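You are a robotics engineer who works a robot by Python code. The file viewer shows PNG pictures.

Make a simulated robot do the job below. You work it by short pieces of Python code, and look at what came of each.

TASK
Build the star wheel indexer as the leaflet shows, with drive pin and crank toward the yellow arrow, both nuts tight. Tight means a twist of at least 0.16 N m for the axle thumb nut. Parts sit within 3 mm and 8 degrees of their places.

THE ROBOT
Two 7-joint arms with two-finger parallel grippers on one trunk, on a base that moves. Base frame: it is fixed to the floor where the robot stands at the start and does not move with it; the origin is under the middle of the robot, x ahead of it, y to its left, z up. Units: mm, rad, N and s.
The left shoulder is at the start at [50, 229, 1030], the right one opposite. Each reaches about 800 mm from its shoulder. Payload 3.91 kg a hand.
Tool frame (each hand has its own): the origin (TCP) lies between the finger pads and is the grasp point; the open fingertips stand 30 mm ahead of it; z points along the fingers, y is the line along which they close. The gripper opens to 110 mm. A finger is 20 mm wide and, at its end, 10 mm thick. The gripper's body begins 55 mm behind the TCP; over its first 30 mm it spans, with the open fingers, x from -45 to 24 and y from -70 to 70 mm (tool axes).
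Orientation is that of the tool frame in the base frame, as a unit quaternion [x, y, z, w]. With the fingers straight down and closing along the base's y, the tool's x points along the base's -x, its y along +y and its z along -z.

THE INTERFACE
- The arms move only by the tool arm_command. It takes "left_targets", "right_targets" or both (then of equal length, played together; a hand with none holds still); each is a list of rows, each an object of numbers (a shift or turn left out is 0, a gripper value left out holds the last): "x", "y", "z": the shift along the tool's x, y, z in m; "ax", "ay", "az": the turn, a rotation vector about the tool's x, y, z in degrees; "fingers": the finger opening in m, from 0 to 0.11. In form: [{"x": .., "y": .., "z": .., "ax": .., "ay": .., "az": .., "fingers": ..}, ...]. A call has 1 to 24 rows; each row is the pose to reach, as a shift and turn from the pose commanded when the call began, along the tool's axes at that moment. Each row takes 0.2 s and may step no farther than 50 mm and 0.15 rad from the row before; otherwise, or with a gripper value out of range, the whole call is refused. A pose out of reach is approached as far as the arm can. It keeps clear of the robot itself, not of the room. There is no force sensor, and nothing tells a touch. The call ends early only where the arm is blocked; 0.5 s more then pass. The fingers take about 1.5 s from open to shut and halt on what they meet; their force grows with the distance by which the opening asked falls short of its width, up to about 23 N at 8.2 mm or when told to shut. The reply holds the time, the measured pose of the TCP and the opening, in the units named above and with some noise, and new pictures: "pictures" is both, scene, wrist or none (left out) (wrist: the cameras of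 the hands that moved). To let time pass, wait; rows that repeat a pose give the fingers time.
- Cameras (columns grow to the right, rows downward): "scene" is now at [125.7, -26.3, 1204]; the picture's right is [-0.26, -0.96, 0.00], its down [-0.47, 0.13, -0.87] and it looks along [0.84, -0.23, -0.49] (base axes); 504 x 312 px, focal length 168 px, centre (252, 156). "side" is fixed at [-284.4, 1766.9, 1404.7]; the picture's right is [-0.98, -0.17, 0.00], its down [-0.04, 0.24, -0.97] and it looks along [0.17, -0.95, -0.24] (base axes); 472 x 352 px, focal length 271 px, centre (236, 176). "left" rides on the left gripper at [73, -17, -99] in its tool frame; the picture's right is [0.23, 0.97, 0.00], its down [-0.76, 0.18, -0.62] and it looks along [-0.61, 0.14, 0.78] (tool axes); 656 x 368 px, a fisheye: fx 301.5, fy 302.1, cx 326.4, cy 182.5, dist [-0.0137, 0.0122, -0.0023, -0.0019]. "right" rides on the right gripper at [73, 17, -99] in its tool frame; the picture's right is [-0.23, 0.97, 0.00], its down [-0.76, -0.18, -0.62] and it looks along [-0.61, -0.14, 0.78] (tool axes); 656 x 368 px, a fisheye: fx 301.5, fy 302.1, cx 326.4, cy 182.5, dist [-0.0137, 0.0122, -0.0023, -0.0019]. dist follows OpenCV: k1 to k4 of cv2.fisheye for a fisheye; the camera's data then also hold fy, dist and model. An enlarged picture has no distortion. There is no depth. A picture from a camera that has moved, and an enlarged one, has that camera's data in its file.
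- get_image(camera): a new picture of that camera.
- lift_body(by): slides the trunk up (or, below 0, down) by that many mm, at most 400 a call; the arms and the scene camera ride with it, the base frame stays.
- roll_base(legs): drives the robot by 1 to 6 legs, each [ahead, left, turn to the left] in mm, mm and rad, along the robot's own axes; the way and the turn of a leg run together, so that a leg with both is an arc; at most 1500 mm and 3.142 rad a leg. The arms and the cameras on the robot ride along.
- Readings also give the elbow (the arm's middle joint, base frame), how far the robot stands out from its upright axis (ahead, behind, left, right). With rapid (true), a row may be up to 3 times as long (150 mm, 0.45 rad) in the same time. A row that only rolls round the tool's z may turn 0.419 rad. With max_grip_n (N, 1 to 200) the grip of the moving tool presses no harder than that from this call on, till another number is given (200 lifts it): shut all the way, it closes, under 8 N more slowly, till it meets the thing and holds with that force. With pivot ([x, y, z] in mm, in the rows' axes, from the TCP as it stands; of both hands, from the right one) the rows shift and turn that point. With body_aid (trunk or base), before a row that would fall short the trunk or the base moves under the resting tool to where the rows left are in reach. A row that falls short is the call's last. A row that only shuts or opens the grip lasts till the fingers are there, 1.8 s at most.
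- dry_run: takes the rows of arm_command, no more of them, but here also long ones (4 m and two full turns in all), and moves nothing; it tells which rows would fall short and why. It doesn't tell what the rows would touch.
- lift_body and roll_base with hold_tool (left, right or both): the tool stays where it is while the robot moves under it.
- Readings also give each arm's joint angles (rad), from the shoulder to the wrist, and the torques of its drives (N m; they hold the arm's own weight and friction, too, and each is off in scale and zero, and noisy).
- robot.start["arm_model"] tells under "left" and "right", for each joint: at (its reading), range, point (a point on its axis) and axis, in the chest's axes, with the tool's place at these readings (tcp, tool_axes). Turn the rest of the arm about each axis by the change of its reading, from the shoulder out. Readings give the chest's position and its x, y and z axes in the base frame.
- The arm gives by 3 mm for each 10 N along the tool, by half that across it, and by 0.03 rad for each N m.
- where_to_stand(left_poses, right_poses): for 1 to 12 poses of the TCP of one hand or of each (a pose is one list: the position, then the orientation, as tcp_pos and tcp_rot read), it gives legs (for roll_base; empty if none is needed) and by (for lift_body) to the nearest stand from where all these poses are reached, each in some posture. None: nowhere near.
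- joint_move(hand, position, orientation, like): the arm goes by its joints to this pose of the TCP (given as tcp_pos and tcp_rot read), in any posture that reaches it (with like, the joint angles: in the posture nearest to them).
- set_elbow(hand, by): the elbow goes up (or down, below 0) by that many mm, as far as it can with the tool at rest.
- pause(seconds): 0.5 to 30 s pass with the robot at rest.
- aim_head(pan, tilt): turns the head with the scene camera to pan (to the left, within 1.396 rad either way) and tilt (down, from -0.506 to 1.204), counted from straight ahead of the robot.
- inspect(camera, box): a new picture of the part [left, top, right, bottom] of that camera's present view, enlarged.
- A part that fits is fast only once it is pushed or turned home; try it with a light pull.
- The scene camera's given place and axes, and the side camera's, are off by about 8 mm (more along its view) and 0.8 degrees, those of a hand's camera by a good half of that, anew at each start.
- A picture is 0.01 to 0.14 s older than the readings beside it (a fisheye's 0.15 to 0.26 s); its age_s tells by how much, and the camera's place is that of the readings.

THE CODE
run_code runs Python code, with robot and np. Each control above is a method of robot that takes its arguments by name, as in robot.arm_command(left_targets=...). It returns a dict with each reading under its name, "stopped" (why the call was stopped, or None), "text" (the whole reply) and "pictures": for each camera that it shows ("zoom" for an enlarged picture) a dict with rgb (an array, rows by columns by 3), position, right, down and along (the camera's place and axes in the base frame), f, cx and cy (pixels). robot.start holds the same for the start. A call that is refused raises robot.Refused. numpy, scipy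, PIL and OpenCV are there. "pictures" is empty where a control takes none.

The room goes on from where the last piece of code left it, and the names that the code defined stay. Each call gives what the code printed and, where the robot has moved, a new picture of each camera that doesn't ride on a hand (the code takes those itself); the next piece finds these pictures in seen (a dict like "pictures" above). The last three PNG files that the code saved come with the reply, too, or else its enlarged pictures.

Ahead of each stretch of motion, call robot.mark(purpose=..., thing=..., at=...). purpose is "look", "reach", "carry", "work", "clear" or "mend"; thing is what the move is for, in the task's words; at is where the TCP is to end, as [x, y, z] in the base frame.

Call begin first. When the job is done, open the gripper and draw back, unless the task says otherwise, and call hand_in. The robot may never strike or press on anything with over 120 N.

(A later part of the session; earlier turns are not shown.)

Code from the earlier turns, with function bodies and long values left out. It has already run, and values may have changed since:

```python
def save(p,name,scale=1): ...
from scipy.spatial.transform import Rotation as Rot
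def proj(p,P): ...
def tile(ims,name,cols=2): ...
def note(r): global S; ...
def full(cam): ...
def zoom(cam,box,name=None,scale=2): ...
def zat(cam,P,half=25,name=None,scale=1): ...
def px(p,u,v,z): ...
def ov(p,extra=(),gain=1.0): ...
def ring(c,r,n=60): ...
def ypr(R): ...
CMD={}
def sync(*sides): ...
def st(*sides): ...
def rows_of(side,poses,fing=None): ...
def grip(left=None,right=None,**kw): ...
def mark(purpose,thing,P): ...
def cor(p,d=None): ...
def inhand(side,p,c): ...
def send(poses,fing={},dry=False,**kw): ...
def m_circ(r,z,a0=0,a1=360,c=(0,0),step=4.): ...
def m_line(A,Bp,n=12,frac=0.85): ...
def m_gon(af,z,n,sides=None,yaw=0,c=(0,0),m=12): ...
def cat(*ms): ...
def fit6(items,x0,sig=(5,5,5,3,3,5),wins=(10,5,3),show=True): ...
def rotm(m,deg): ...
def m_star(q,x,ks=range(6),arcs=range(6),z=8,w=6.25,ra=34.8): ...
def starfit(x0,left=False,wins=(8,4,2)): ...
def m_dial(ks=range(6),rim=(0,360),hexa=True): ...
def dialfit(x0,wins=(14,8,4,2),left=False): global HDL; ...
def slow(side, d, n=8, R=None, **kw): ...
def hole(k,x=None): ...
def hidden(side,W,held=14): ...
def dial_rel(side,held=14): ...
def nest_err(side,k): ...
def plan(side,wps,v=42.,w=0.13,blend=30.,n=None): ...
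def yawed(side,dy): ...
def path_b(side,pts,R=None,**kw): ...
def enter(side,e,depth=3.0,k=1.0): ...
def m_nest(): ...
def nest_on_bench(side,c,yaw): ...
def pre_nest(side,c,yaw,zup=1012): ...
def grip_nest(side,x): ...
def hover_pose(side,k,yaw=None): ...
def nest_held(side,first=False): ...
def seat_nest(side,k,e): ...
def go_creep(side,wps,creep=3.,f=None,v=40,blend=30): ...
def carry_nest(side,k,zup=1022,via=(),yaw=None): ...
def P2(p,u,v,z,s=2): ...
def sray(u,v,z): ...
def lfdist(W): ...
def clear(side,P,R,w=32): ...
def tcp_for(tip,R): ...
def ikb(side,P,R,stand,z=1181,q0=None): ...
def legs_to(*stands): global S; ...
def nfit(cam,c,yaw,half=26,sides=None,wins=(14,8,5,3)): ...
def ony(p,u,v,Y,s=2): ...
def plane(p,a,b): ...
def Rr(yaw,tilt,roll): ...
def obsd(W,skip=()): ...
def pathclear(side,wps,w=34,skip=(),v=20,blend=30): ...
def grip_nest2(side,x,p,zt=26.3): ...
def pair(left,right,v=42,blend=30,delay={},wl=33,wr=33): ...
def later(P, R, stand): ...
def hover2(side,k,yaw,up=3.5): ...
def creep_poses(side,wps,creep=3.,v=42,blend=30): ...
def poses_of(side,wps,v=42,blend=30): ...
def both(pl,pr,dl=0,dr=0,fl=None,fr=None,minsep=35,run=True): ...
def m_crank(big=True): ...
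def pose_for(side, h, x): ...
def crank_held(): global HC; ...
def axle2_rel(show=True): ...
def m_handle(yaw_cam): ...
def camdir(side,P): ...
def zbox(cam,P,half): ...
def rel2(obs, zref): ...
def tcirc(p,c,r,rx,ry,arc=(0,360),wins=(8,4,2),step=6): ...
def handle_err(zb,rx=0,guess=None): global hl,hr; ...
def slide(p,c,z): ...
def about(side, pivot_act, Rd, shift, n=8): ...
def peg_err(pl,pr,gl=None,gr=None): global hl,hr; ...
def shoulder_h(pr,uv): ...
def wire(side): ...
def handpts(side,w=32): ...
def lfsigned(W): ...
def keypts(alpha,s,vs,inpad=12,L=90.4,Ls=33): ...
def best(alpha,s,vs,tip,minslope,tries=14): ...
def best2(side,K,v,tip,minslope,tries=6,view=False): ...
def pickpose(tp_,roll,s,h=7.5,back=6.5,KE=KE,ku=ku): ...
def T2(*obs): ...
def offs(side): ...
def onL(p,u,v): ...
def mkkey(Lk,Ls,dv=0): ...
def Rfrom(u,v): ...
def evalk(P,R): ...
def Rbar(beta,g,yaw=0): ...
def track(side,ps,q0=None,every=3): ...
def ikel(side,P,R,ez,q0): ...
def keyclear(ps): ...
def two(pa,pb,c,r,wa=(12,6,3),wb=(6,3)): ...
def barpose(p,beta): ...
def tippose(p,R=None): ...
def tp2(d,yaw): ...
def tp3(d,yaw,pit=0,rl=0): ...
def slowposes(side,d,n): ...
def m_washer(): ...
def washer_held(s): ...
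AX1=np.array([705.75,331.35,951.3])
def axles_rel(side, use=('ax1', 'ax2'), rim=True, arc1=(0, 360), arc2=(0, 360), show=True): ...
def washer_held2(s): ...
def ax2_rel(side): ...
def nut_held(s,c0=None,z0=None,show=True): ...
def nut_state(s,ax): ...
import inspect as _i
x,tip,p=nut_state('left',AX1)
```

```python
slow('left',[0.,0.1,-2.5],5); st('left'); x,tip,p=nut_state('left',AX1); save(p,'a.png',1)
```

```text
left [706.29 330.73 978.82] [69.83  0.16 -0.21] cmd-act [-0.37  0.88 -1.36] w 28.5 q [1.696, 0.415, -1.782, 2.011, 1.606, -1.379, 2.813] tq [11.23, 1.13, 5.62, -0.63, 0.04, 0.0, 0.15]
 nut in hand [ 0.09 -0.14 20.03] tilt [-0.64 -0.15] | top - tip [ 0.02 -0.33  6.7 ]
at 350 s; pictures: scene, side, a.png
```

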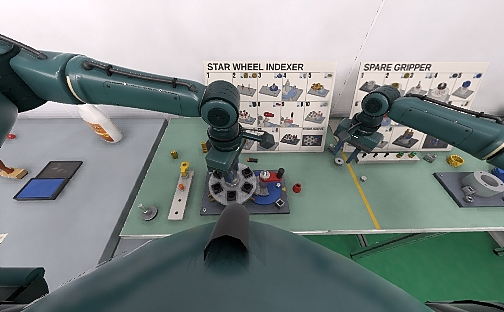

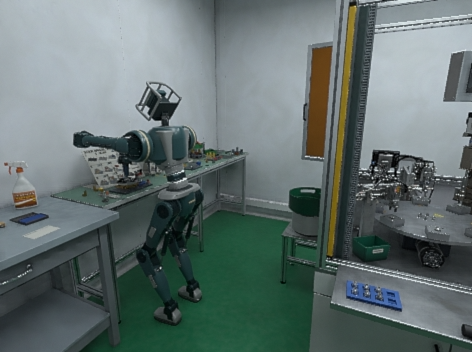

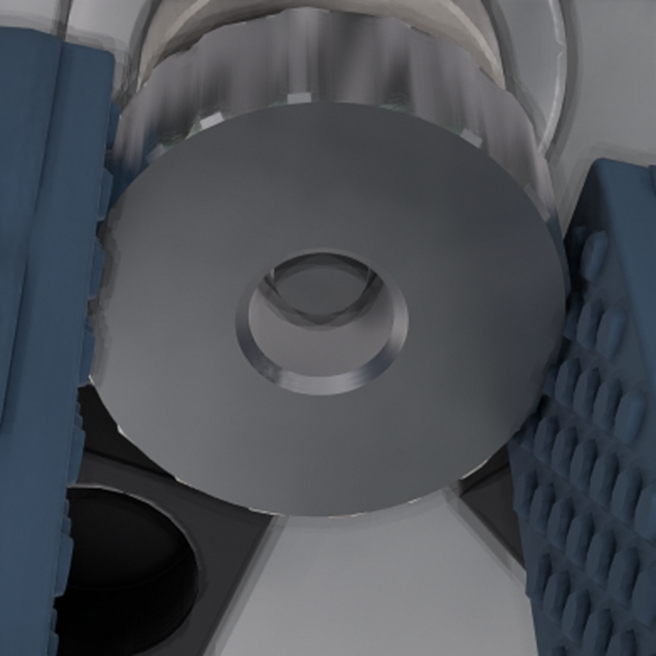

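```python
slow('left',[0.,0.,-3],5); st('left'); x,tip,p=nut_state('left',AX1); save(p,'a.png',1)
```

```text
left [705.51 331.69 976.93] [69.8   0.33 -0.18] cmd-act [ 0.4  -0.08 -2.47] w 28.5 q [1.693, 0.412, -1.785, 2.009, 1.599, -1.377, 2.817] tq [9.22, 0.54, 5.57, 0.46, 0.31, 0.81, 0.19]
 nut in hand [ 0.01 -0.14 20.15] tilt [-0.35 -0.14] | top - tip [-0.01  0.18  4.2 ]
at 351 s; pictures: scene, side, a.png
```

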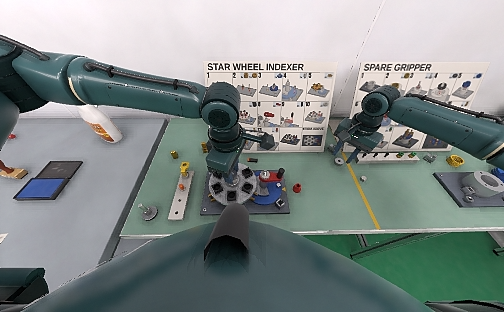

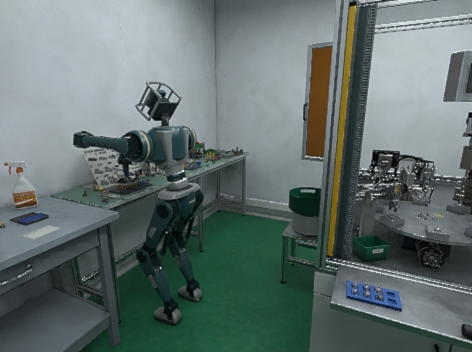

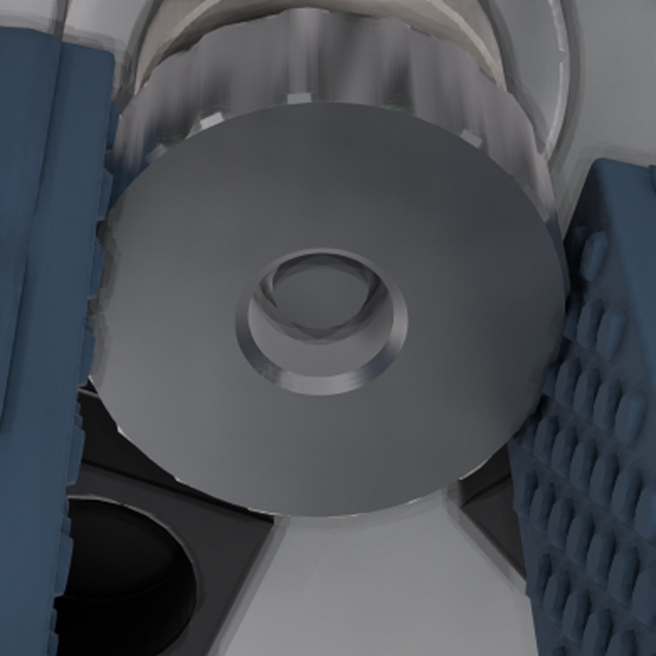

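```python
def turn(side,deg,feed,step=22.,shift=(0,0)):
    n=max(3,int(np.ceil(abs(deg)/step))+2); v=np.ones(n); v[0]=0.5; v[-2]=0.6; v[-1]=0.15; k=np.cumsum(v)/v.sum()
    while np.diff(np.r_[0,k]).max()*abs(deg)>23.5: n+=1; v=np.ones(n); v[0]=0.5; v[-2]=0.6; v[-1]=0.15; k=np.cumsum(v)/v.sum()
    P,R=CMD[side]
    return [(P+np.array([shift[0],shift[1],-feed])*u,Rot.from_euler('z',-deg*u,degrees=True).as_matrix()@R) for u in k]
ps=turn('left',140,0.5); print(len(ps))
print(robot.dry_run(left_targets=rows_of('left',ps))['text'][:200])
try:
    send({'left':ps})
except robot.Refused as e: print('refused',e)
st('left'); x,tip,p=nut_state('left',AX1); save(p,'a.png',1)
```

```text
9
every row is in reach
left [705.11 332.55 974.91] [-70.04   0.01   0.08] cmd-act [ 0.81 -0.94 -0.95] w 28.5 q [1.672, 0.421, -1.765, 2.009, 1.592, -1.395, 0.372] tq [10.35, 0.16, 6.36, -0.8, 0.07, 0.7, 0.13]
 nut in hand [-0.12 -0.09 20.38] tilt [ 0.16 -0.01] | top - tip [-0.04  0.07  3.41]
at 353 s; pictures: scene, side, a.png
```

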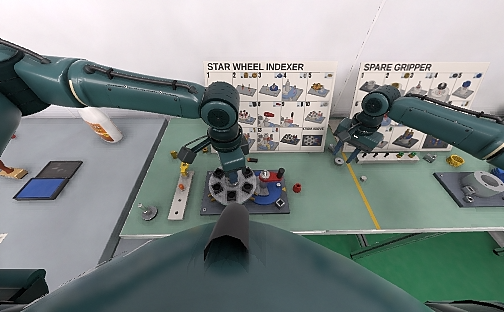

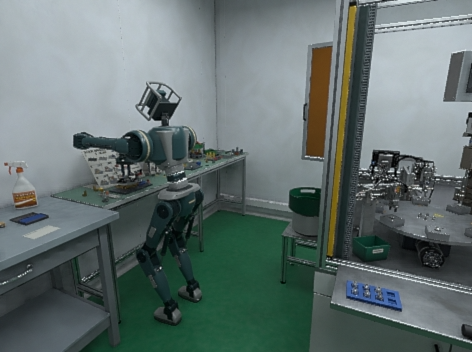

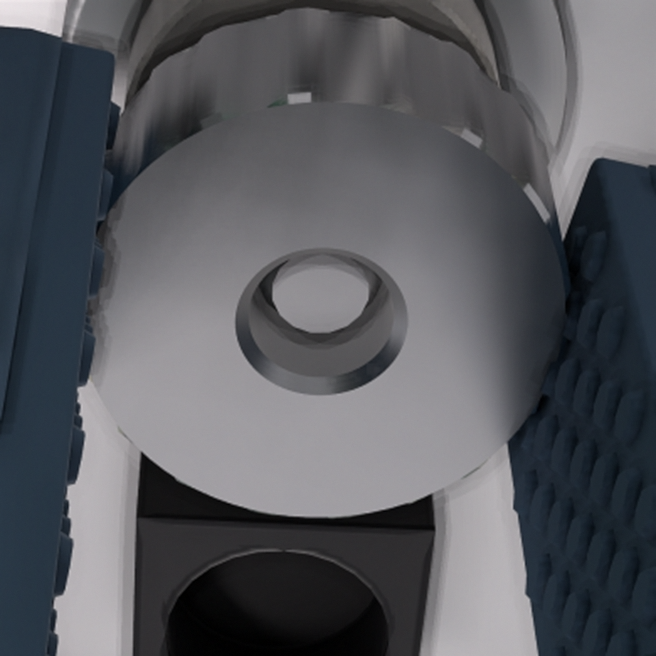

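```python
ps=turn('left',185,1.2,shift=(0,0.6)); print(len(ps))
print(robot.dry_run(left_targets=rows_of('left',ps))['text'][:200])
send({'left':ps})
st('left'); x,tip,p=nut_state('left',AX1); save(p,'a.png',1); zat('scene',AX1+[0,0,-10],28,'c.png',2)
```

```text
11
every row is in reach
left [705.43 331.81 974.8 ] [105.22  -0.2    0.1 ] cmd-act [ 0.49  0.39 -2.03] w 28.5 q [1.662, 0.424, -1.752, 2.011, 1.583, -1.401, -2.854] tq [9.45, -0.26, 4.99, -0.03, 0.44, 0.2, 0.17]
 nut in hand [-0.05 -0.11 20.29] tilt [-0.16 -0.04] | top - tip [0.11 0.39 2.95]
at 356 s; pictures: scene, side, a.png, c.png
```

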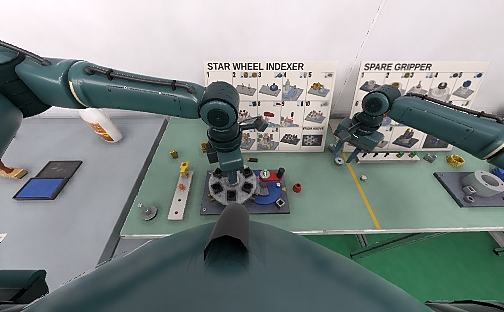

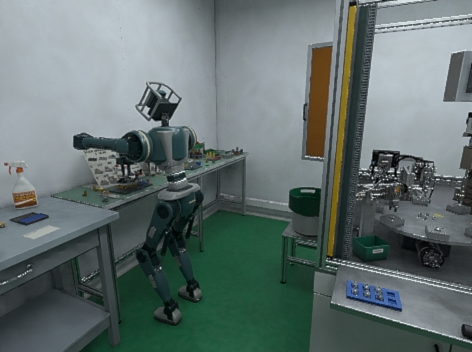

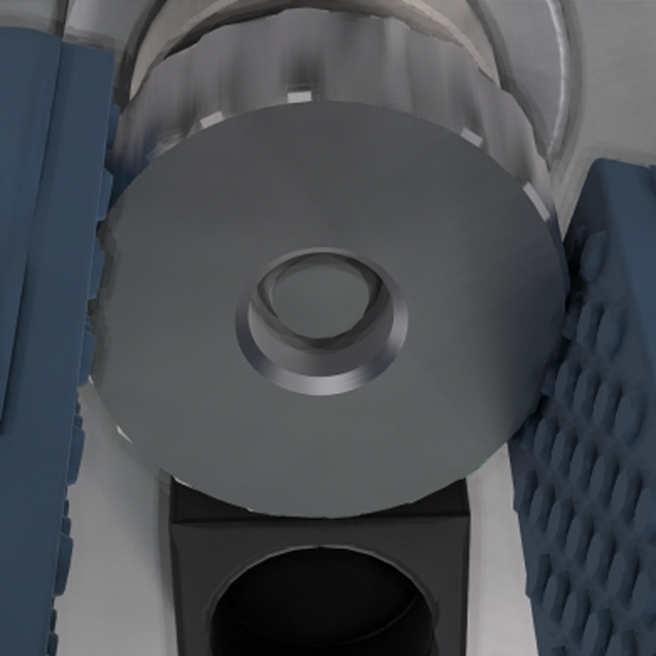

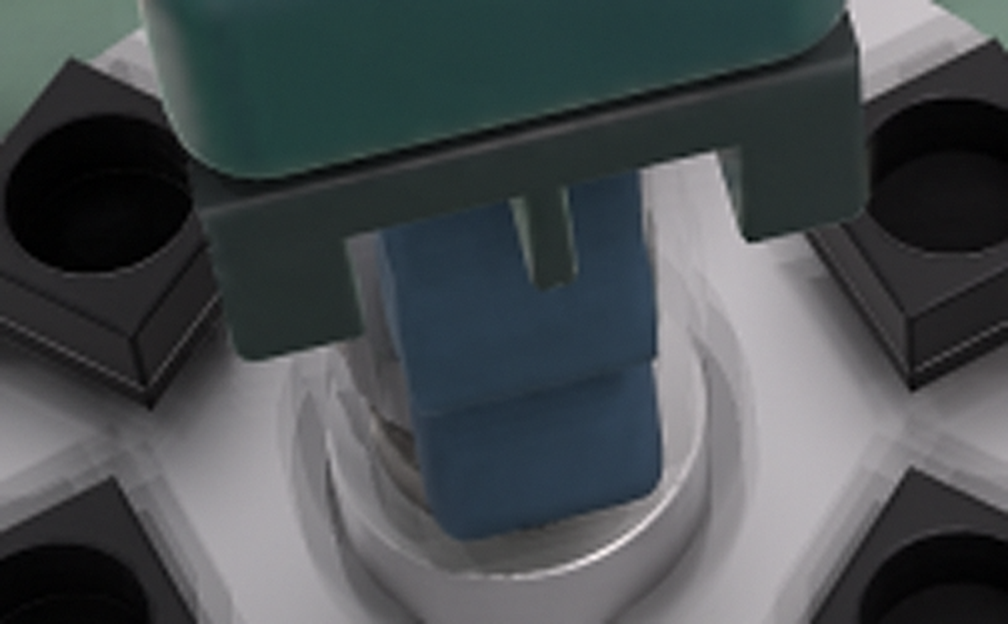

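```python
def windback(side,deg,opening=36,shift=(0,0,0),close=True,**kw):
    P,R=CMD[side]; ps=turn(side,-deg,-shift[2],shift=shift[:2]); rows=rows_of(side,ps)
    for r in rows: r.pop('fingers',None)
    rows=[dict(fingers=opening/1000)]+rows
    if close: rows=rows+[dict(rows[-1],fingers=0.)]
    r=note(robot.arm_command(**{side+'_targets':rows},**kw)); CMD[side]=ps[-1]
    if r['stopped']: sync(side)
    return r
```

```text
at 356 s; pictures: none, as the robot has not moved
```

```python
mark('work','thumb nut on the dial axle',CMD['left'][0]+[0,0,-1.1])
windback('left',326,max_grip_n=16); st('left'); x,tip,p=nut_state('left',AX1); save(p,'a.png',1)
```

```text
left [706.23 331.48 973.44] [71.25  0.15 -0.18] cmd-act [-0.31  0.73 -0.68] w 28.8 q [1.689, 0.415, -1.789, 2.011, 1.593, -1.37, 2.84] tq [10.48, 0.78, 5.22, -0.02, 0.43, 0.02, 0.17]
 nut in hand [ 0.14 -0.15 18.75] tilt [-0.32 -0.11] | top - tip [0.   0.19 3.05]
at 361 s; pictures: scene, side, a.png
```

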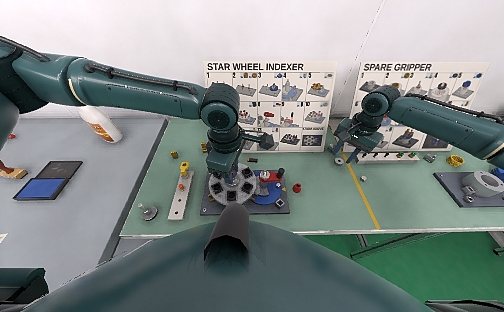

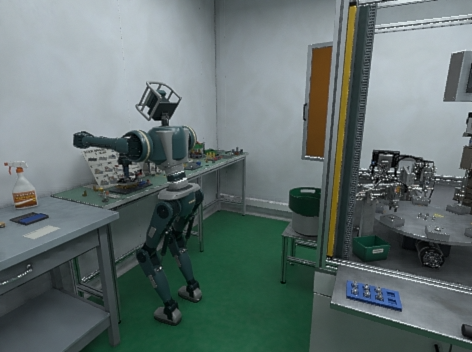

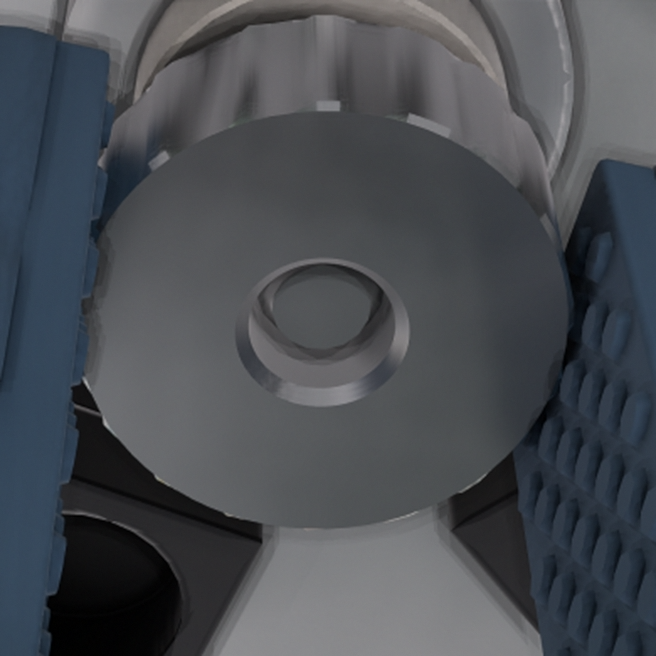

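```python
send({'left':turn('left',326,1.2,shift=(0,-0.2))})
st('left'); x,tip,p=nut_state('left',AX1); save(p,'a.png',1)
```

```text
left [705.2  331.36 972.14] [104.89  -0.01  -0.12] cmd-act [ 0.72  0.65 -0.58] w 28.9 q [1.653, 0.422, -1.751, 2.011, 1.574, -1.407, -2.855] tq [10.37, 1.1, 5.87, -0.75, -0.01, 0.01, 0.09]
 nut in hand [ 0.12 -0.13 18.81] tilt [-0.21 -0.08] | top - tip [0.07 0.27 1.87]
at 364 s; pictures: scene, side, a.png
```

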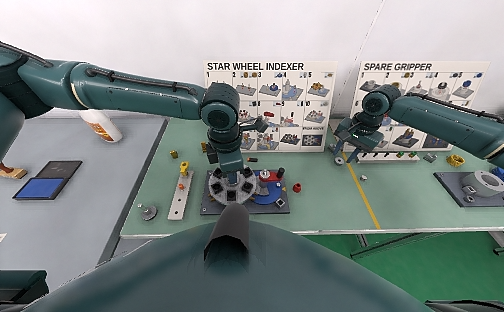

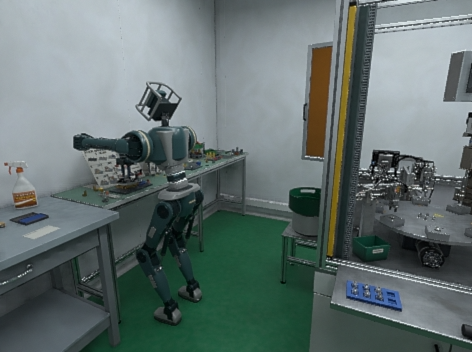

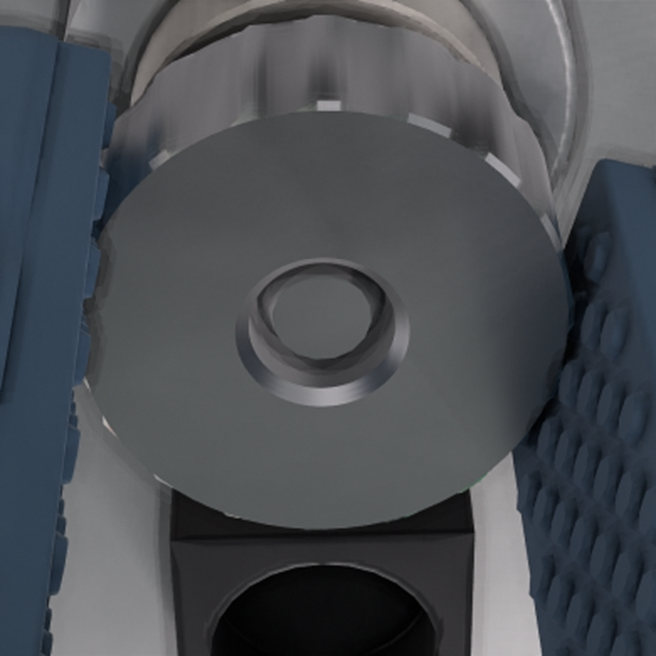

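```python
mark('work','thumb nut on the dial axle',CMD['left'][0]+[0,0,-1.1])
windback('left',326); x,tip,p0=nut_state('left',AX1)
send({'left':turn('left',326,1.13)})
st('left'); x,tip,p=nut_state('left',AX1); save(p0,'b.png',1); save(p,'a.png',1)
```

```text
nut in hand [-0.37 -0.13 18.98] tilt [-0.39  0.04] | top - tip [0.09 0.24 1.98]
left [706.35 330.93 970.96] [104.92  -0.06  -0.07] cmd-act [-0.43  1.07 -0.53] w 29.3 q [1.651, 0.422, -1.752, 2.009, 1.573, -1.405, -2.855] tq [10.0, 1.27, 5.88, 0.39, 0.49, 0.18, 0.08]
 nut in hand [-0.34 -0.15 19.  ] tilt [-0.23 -0.24] | top - tip [0.1  0.26 0.75]
at 373 s; pictures: scene, side, b.png, a.png
```

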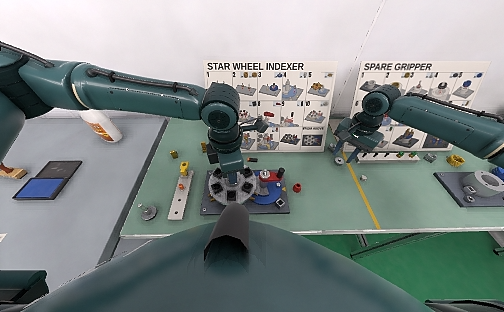

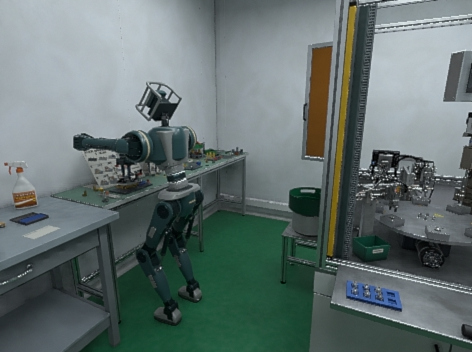

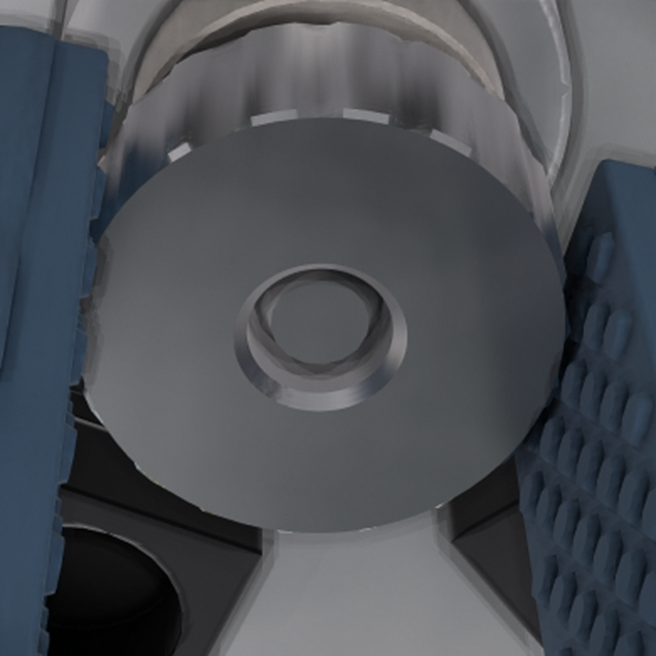

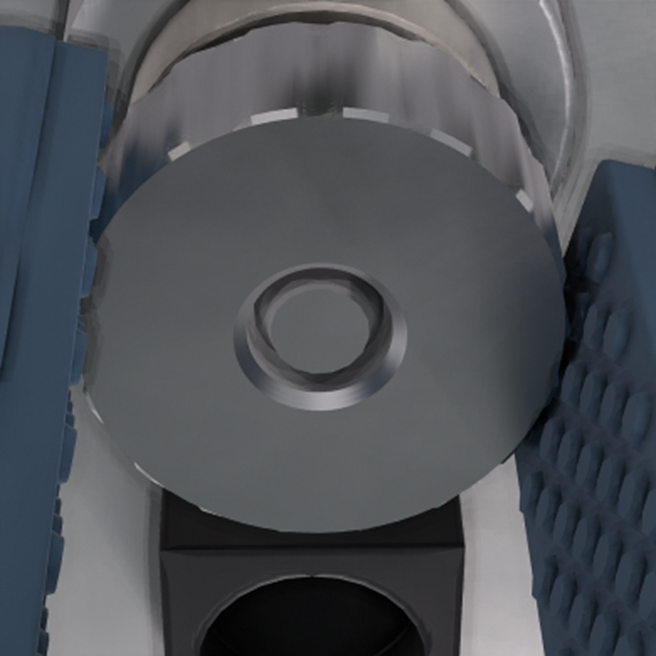

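```python
mark('work','thumb nut on the dial axle',CMD['left'][0]+[0,0,-1.1])
windback('left',326,shift=(0,-0.3,0)); x,tip,p0=nut_state('left',AX1)
send({'left':turn('left',326,1.13)})
st('left'); x,tip,p=nut_state('left',AX1); save(p0,'b.png',1); save(p,'a.png',1)
```

```text
nut in hand [-0.49 -0.13 19.13] tilt [-0.29  0.01] | top - tip [0.13 0.12 0.81]
left [705.67 331.3  970.4 ] [104.96  -0.18  -0.28] cmd-act [ 0.25  0.4  -1.1 ] w 29.4 q [1.649, 0.421, -1.763, 2.011, 1.564, -1.393, -2.852] tq [10.78, 1.12, 5.84, 0.43, 0.4, 0.27, 0.1]
 nut in hand [-0.47 -0.15 19.19] tilt [-0.05 -0.2 ] | top - tip [ 0.02  0.18 -0.41]
at 382 s; pictures: scene, side, b.png, a.png
```

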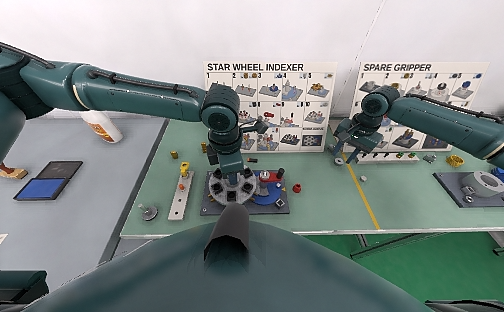

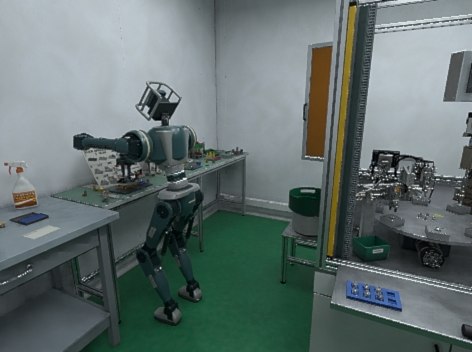

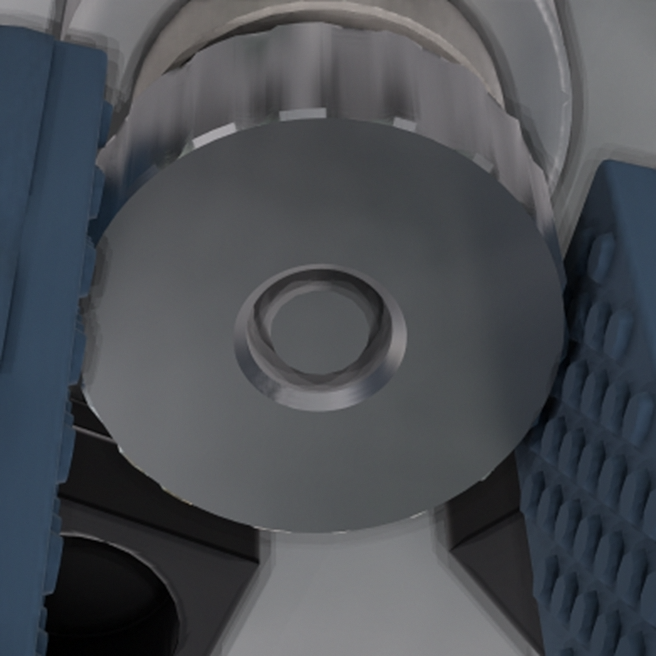

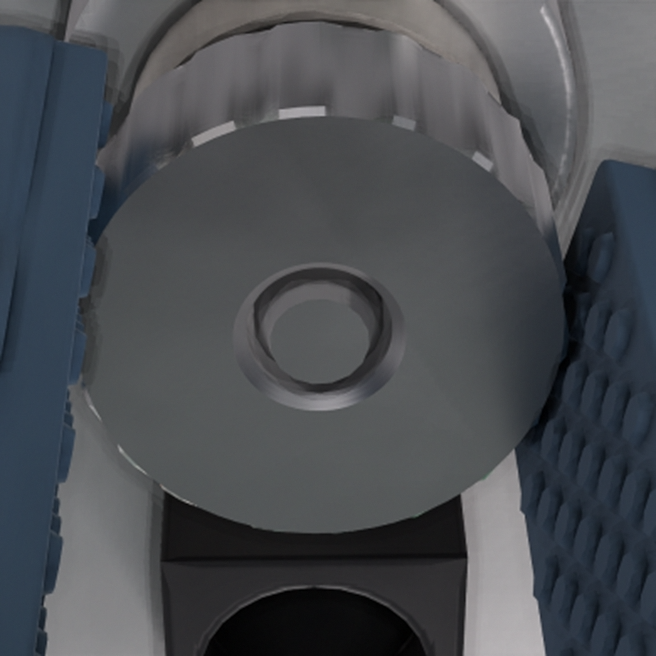

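```python
mark('work','thumb nut on the dial axle',CMD['left'][0]+[0,0,-1.1])
windback('left',326,shift=(0,0,-0.2)); x,tip,p0=nut_state('left',AX1)
send({'left':turn('left',326,1.13)})
st('left'); x,tip,p=nut_state('left',AX1); save(p0,'b.png',1); save(p,'a.png',1)
```

```text
nut in hand [-0.71 -0.16 18.77] tilt [-0.51 -0.09] | top - tip [ 0.1   0.1  -0.15]
left [705.77 331.19 967.97] [105.     0.03  -0.16] cmd-act [0.14 0.51 0.  ] w 28.8 q [1.658, 0.419, -1.759, 2.007, 1.578, -1.4, -2.854] tq [10.89, 0.1, 6.16, -0.6, 0.19, 0.63, 0.11]
 nut in hand [-0.41 -0.1  18.35] tilt [-0.03 -0.04] | top - tip [ 0.07  0.25 -0.95]
at 391 s; pictures: scene, side, b.png, a.png
```

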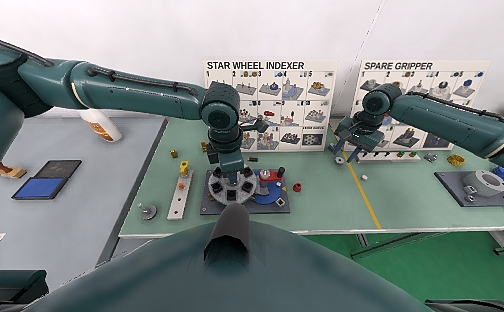

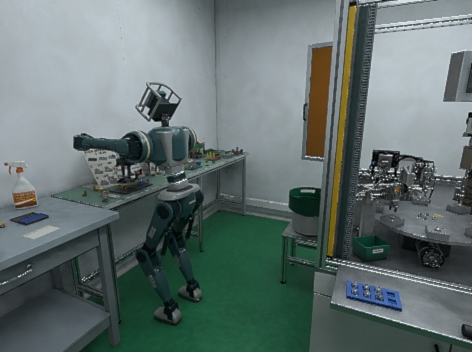

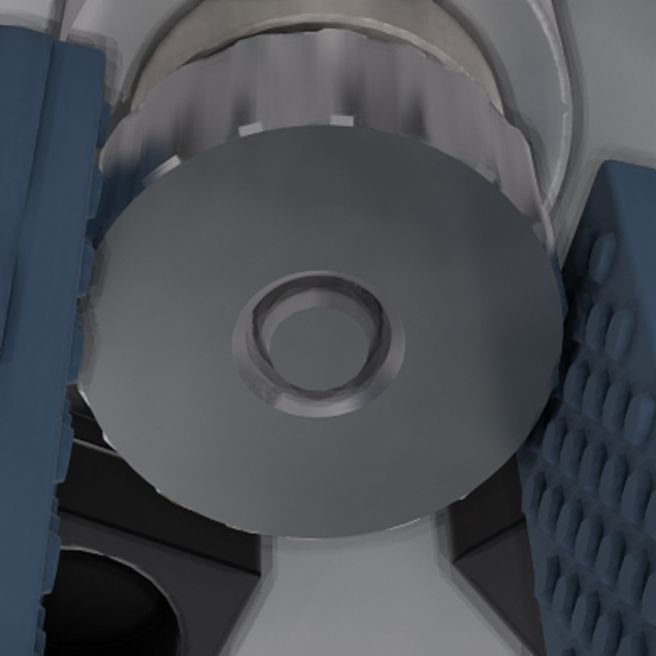

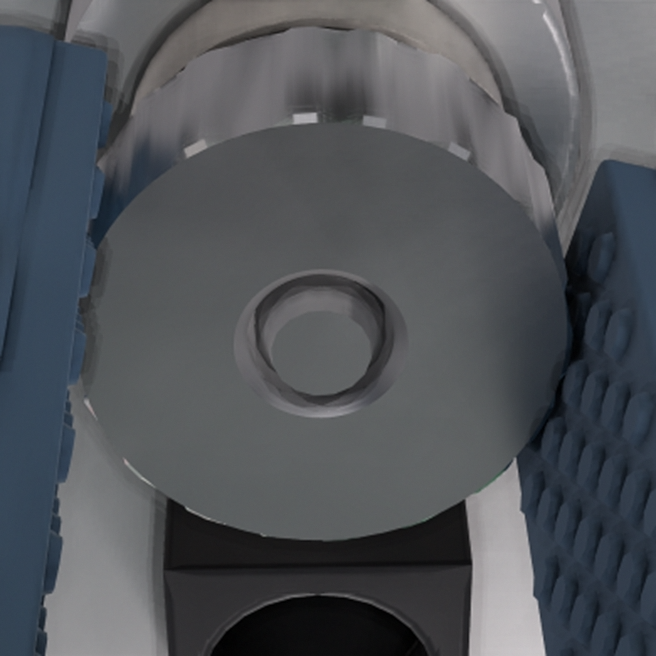

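```python
print([k for k in robot.get_image(camera='left').keys()])
print('cmd yaw',ypr(CMD['left'][1]))
grip(left=0,max_grip_n=200); st('left')
slow('left',[0,0,0],3,R=yawed('left',-2.5)); st('left'); print('cmd yaw',ypr(CMD['left'][1]))
x,tip,p=nut_state('left',AX1); save(p,'a.png',1)
```

```text
['stopped', 'text', 'taken', 'pictures']
cmd yaw [105.  -0.   0.]
left [706.04 331.25 967.72] [104.76   0.16  -0.06] cmd-act [-0.12  0.46  0.25] w 28.7 q [1.66, 0.417, -1.759, 2.005, 1.578, -1.4, -2.857] tq [10.87, -0.12, 6.29, -0.28, 0.08, 0.65, 0.13]
left [706.2  330.83 968.45] [103.12   0.06  -0.13] cmd-act [-0.28  0.87 -0.48] w 28.7 q [1.658, 0.419, -1.759, 2.005, 1.578, -1.4, -2.887] tq [10.14, 1.48, 5.73, -0.47, 0.01, -0.01, -0.13]
cmd yaw [102.5  -0.    0. ]
 nut in hand [-0.72 -0.12 18.33] tilt [-0.17 -0.08] | top - tip [ 0.07  0.28 -0.89]
at 392 s; pictures: scene, side, a.png
```

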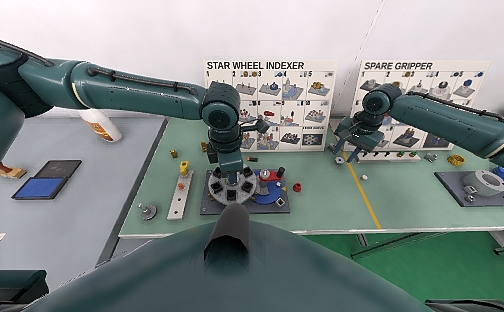

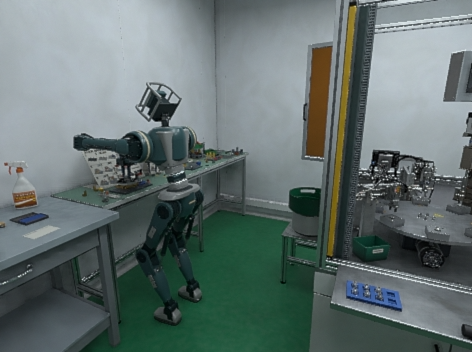

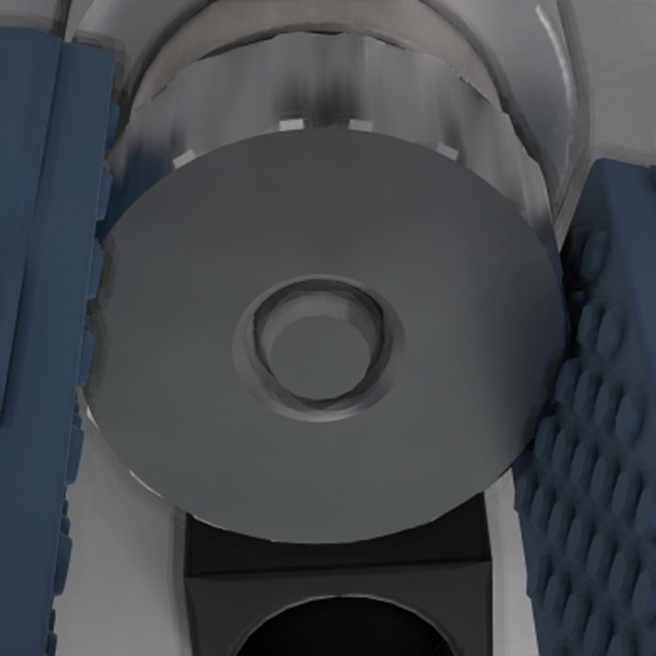

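```python
p0=p
send({'left':[(CMD['left'][0],yawed('left',-4))]}); st('left'); print('cmd yaw',ypr(CMD['left'][1]))
x,tip,p=nut_state('left',AX1); save(p,'a.png',1)
```

```text
left [705.45 331.42 968.78] [99.1   0.07 -0.1 ] cmd-act [ 0.47  0.28 -0.81] w 28.7 q [1.656, 0.421, -1.758, 2.009, 1.576, -1.401, -2.957] tq [10.4, 1.01, 5.9, 0.04, -0.06, 0.27, -0.25]
cmd yaw [98.5 -0.   0. ]
 nut in hand [-0.09 -0.21 18.41] tilt [-0.03 -0.  ] | top - tip [ 0.07  0.31 -0.99]
at 393 s; pictures: scene, side, a.png
```

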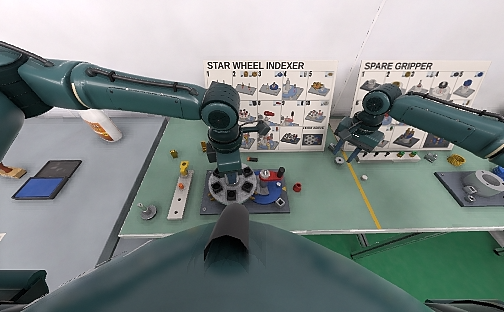

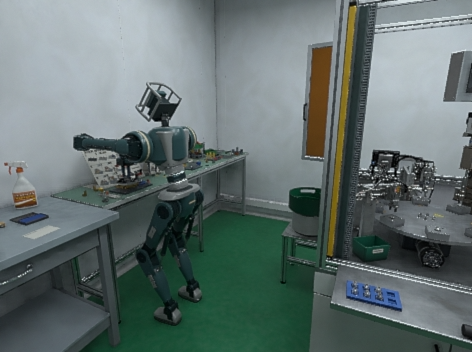

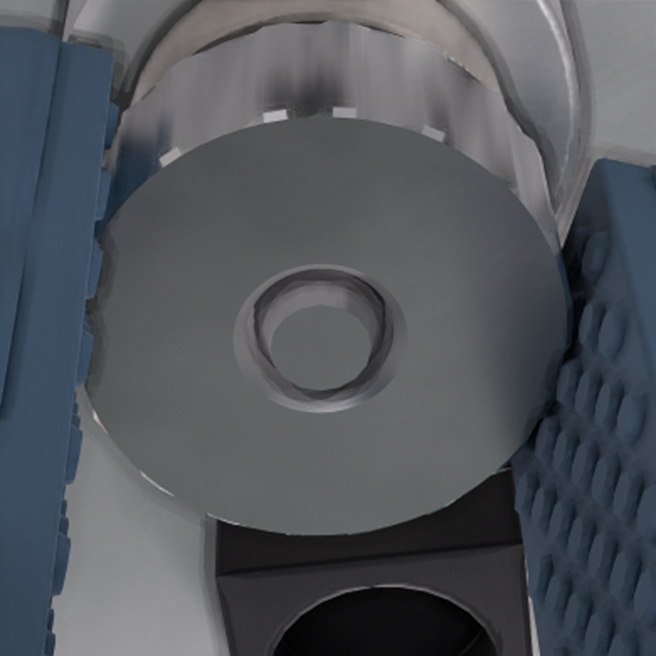

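```python
p1=zat('scene',[765,491,880],32); p2=zat('scene',[713,491,872],25); p3=zat('scene',[654,196,878],32)
save(p1,'a.png',2); save(p3,'b.png',2); save(full('right'),'c.png',2)
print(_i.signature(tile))
```

```text
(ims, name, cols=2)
at 393 s; pictures: a.png, b.png, c.png
```

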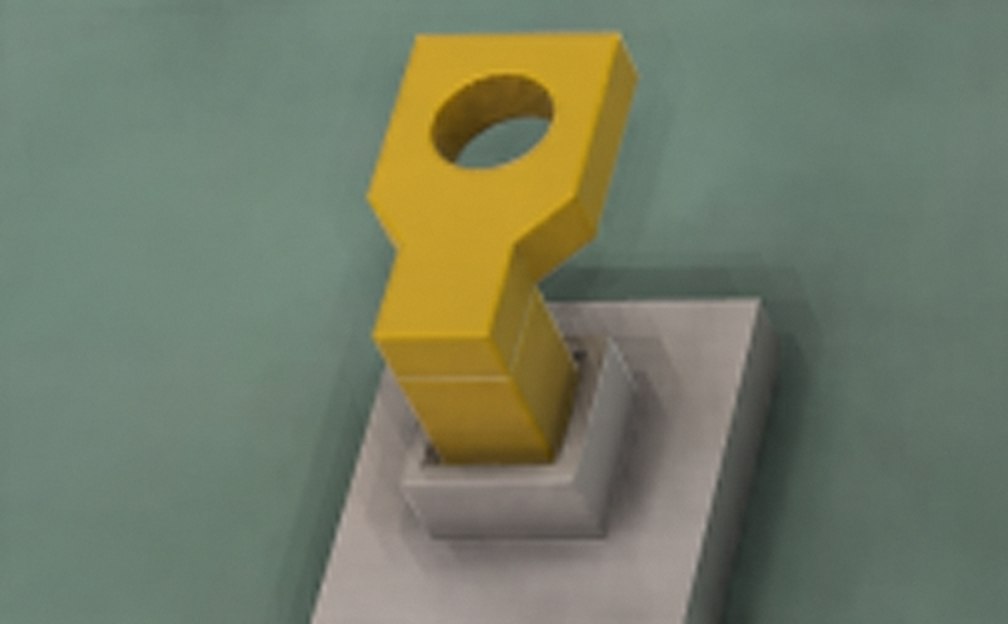

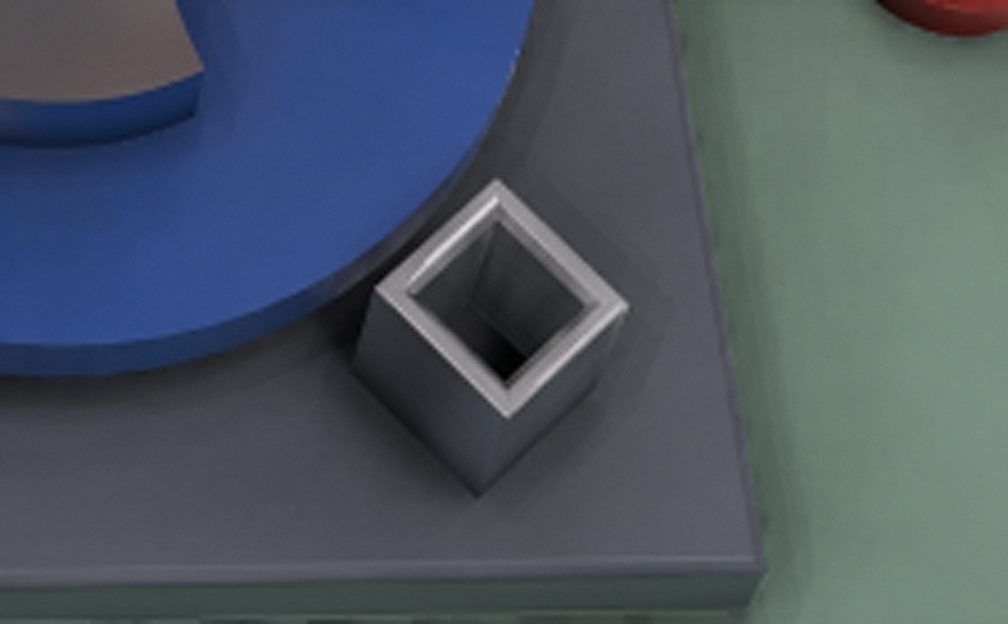

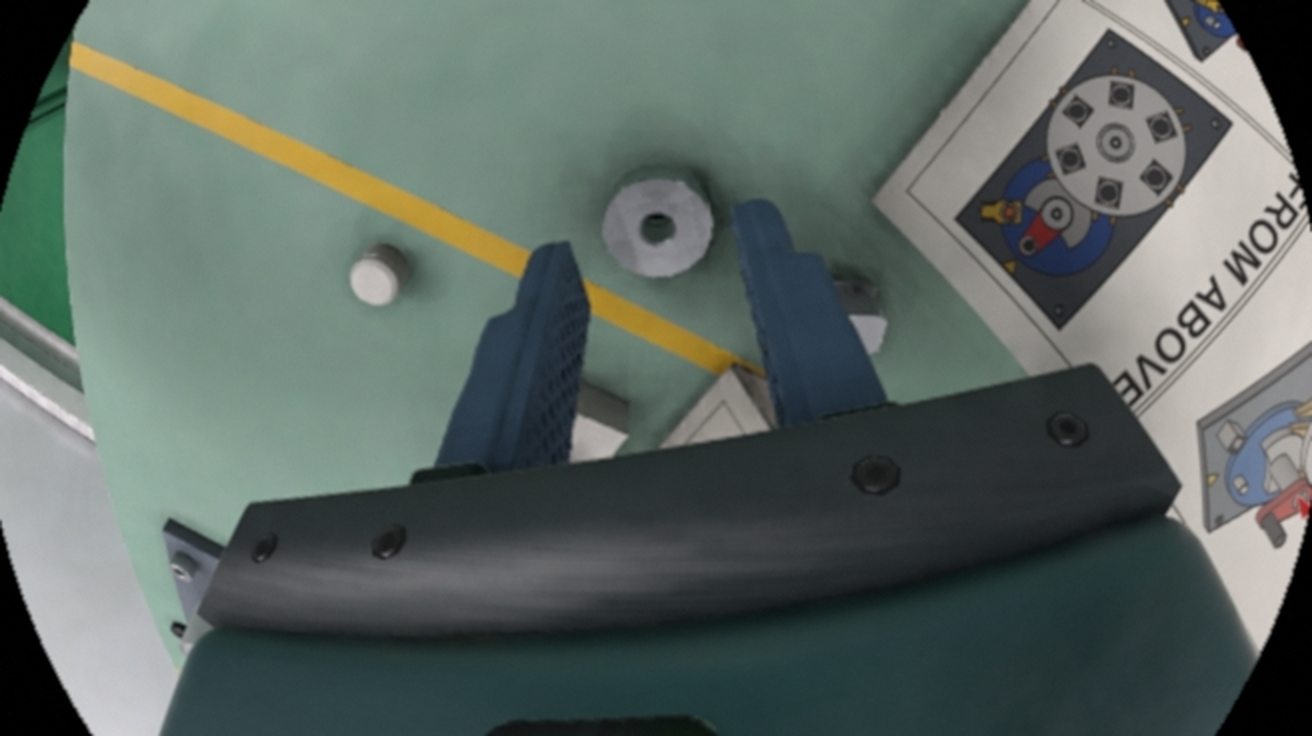

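```python
z=zoom('right',[470,80,570,180],'a.png',1)
pn=zat('right',[812.6,-33.8,862],22); 
x0=np.r_[812.6,-33.8,866.5,0,0,0]; a=camdir('right',x0)
xn=fit6([(pn,cat(m_circ(5.185,0,step=6),m_circ(14.6,0,step=4)))],x0,sig=(4,4,4,.01,.01,.01),wins=(24,16,8,4,2),show=False); print(xn, inhand('right',pn,xn[:3]))
save(pn,'b.png',1)
pl=full('left'); save(pl,'c.png',2)
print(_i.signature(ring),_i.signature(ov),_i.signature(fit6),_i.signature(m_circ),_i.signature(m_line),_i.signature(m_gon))
```

```text
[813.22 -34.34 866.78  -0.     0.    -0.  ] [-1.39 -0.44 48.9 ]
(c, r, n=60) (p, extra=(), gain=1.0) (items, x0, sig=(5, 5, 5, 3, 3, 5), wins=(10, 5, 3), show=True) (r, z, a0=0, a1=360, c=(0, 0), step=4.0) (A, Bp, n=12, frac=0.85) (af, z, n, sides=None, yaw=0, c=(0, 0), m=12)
at 393 s; pictures: a.png, b.png, c.png
```

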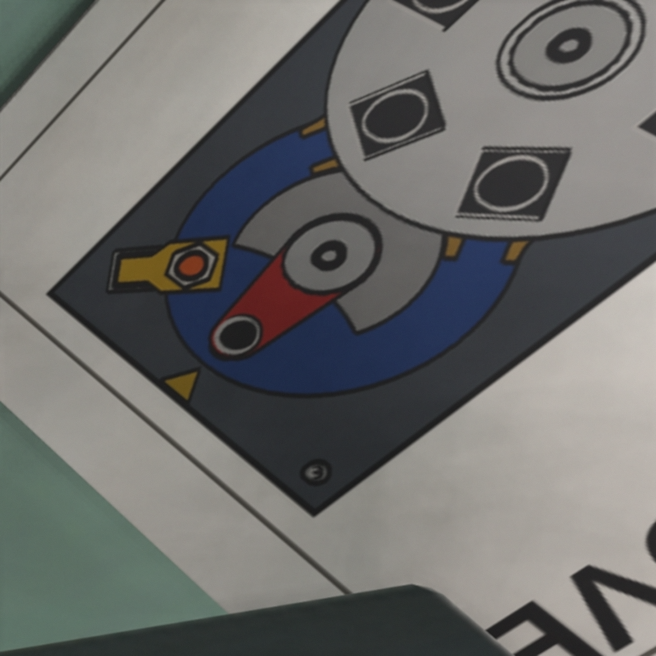

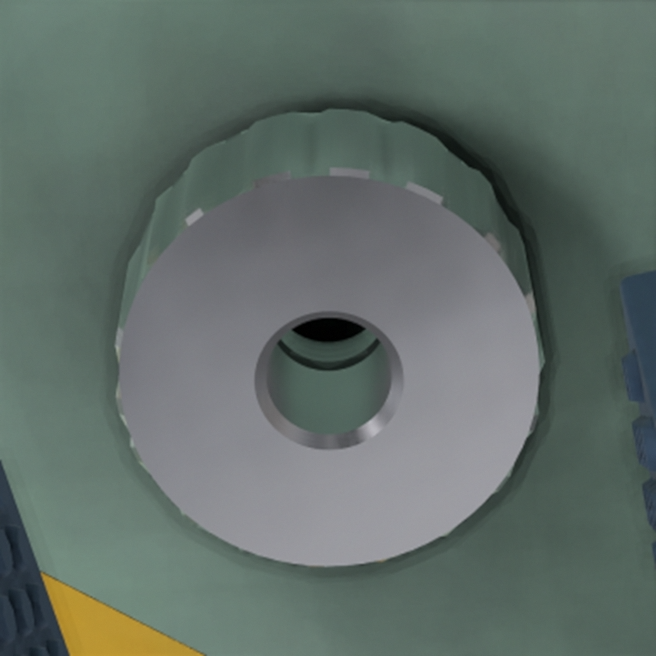

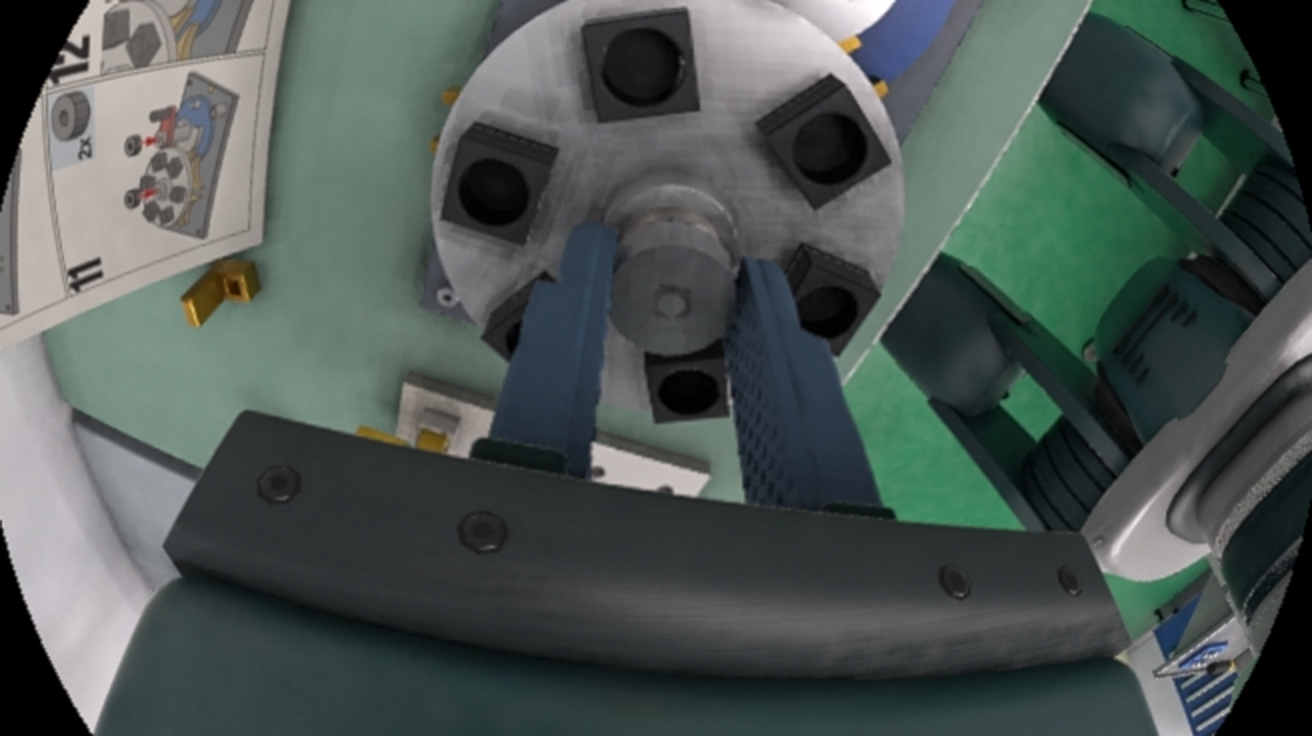

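```python
pz=zat('right',xn[:3]+[0,0,-3],10)
c=xn[:3]
def zfor(p,uv,r,c):
    best=min(((abs(np.linalg.norm((px(p,uv,z) if False else px(p,uv[0],uv[1],z))[:2]-c[:2])-r),z) for z in np.arange(c[2]-25,c[2]-2,0.1)))
    return best
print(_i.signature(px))
save(pz,'a.png',1)
for h in (12,14,16,18):
    q=proj(cor(pn),ring(c-[0,0,h],4.25,360)); i=np.argmax(q[:,1]); q2=proj(cor(pn),ring(c-[0,0,h],14.75,360)); j=np.argmin(q2[:,1]); print(h,q[i],q2[j])
```

```text
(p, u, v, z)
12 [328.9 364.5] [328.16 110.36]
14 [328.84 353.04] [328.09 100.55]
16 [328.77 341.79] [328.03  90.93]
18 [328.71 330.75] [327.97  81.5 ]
at 393 s; pictures: a.png
```

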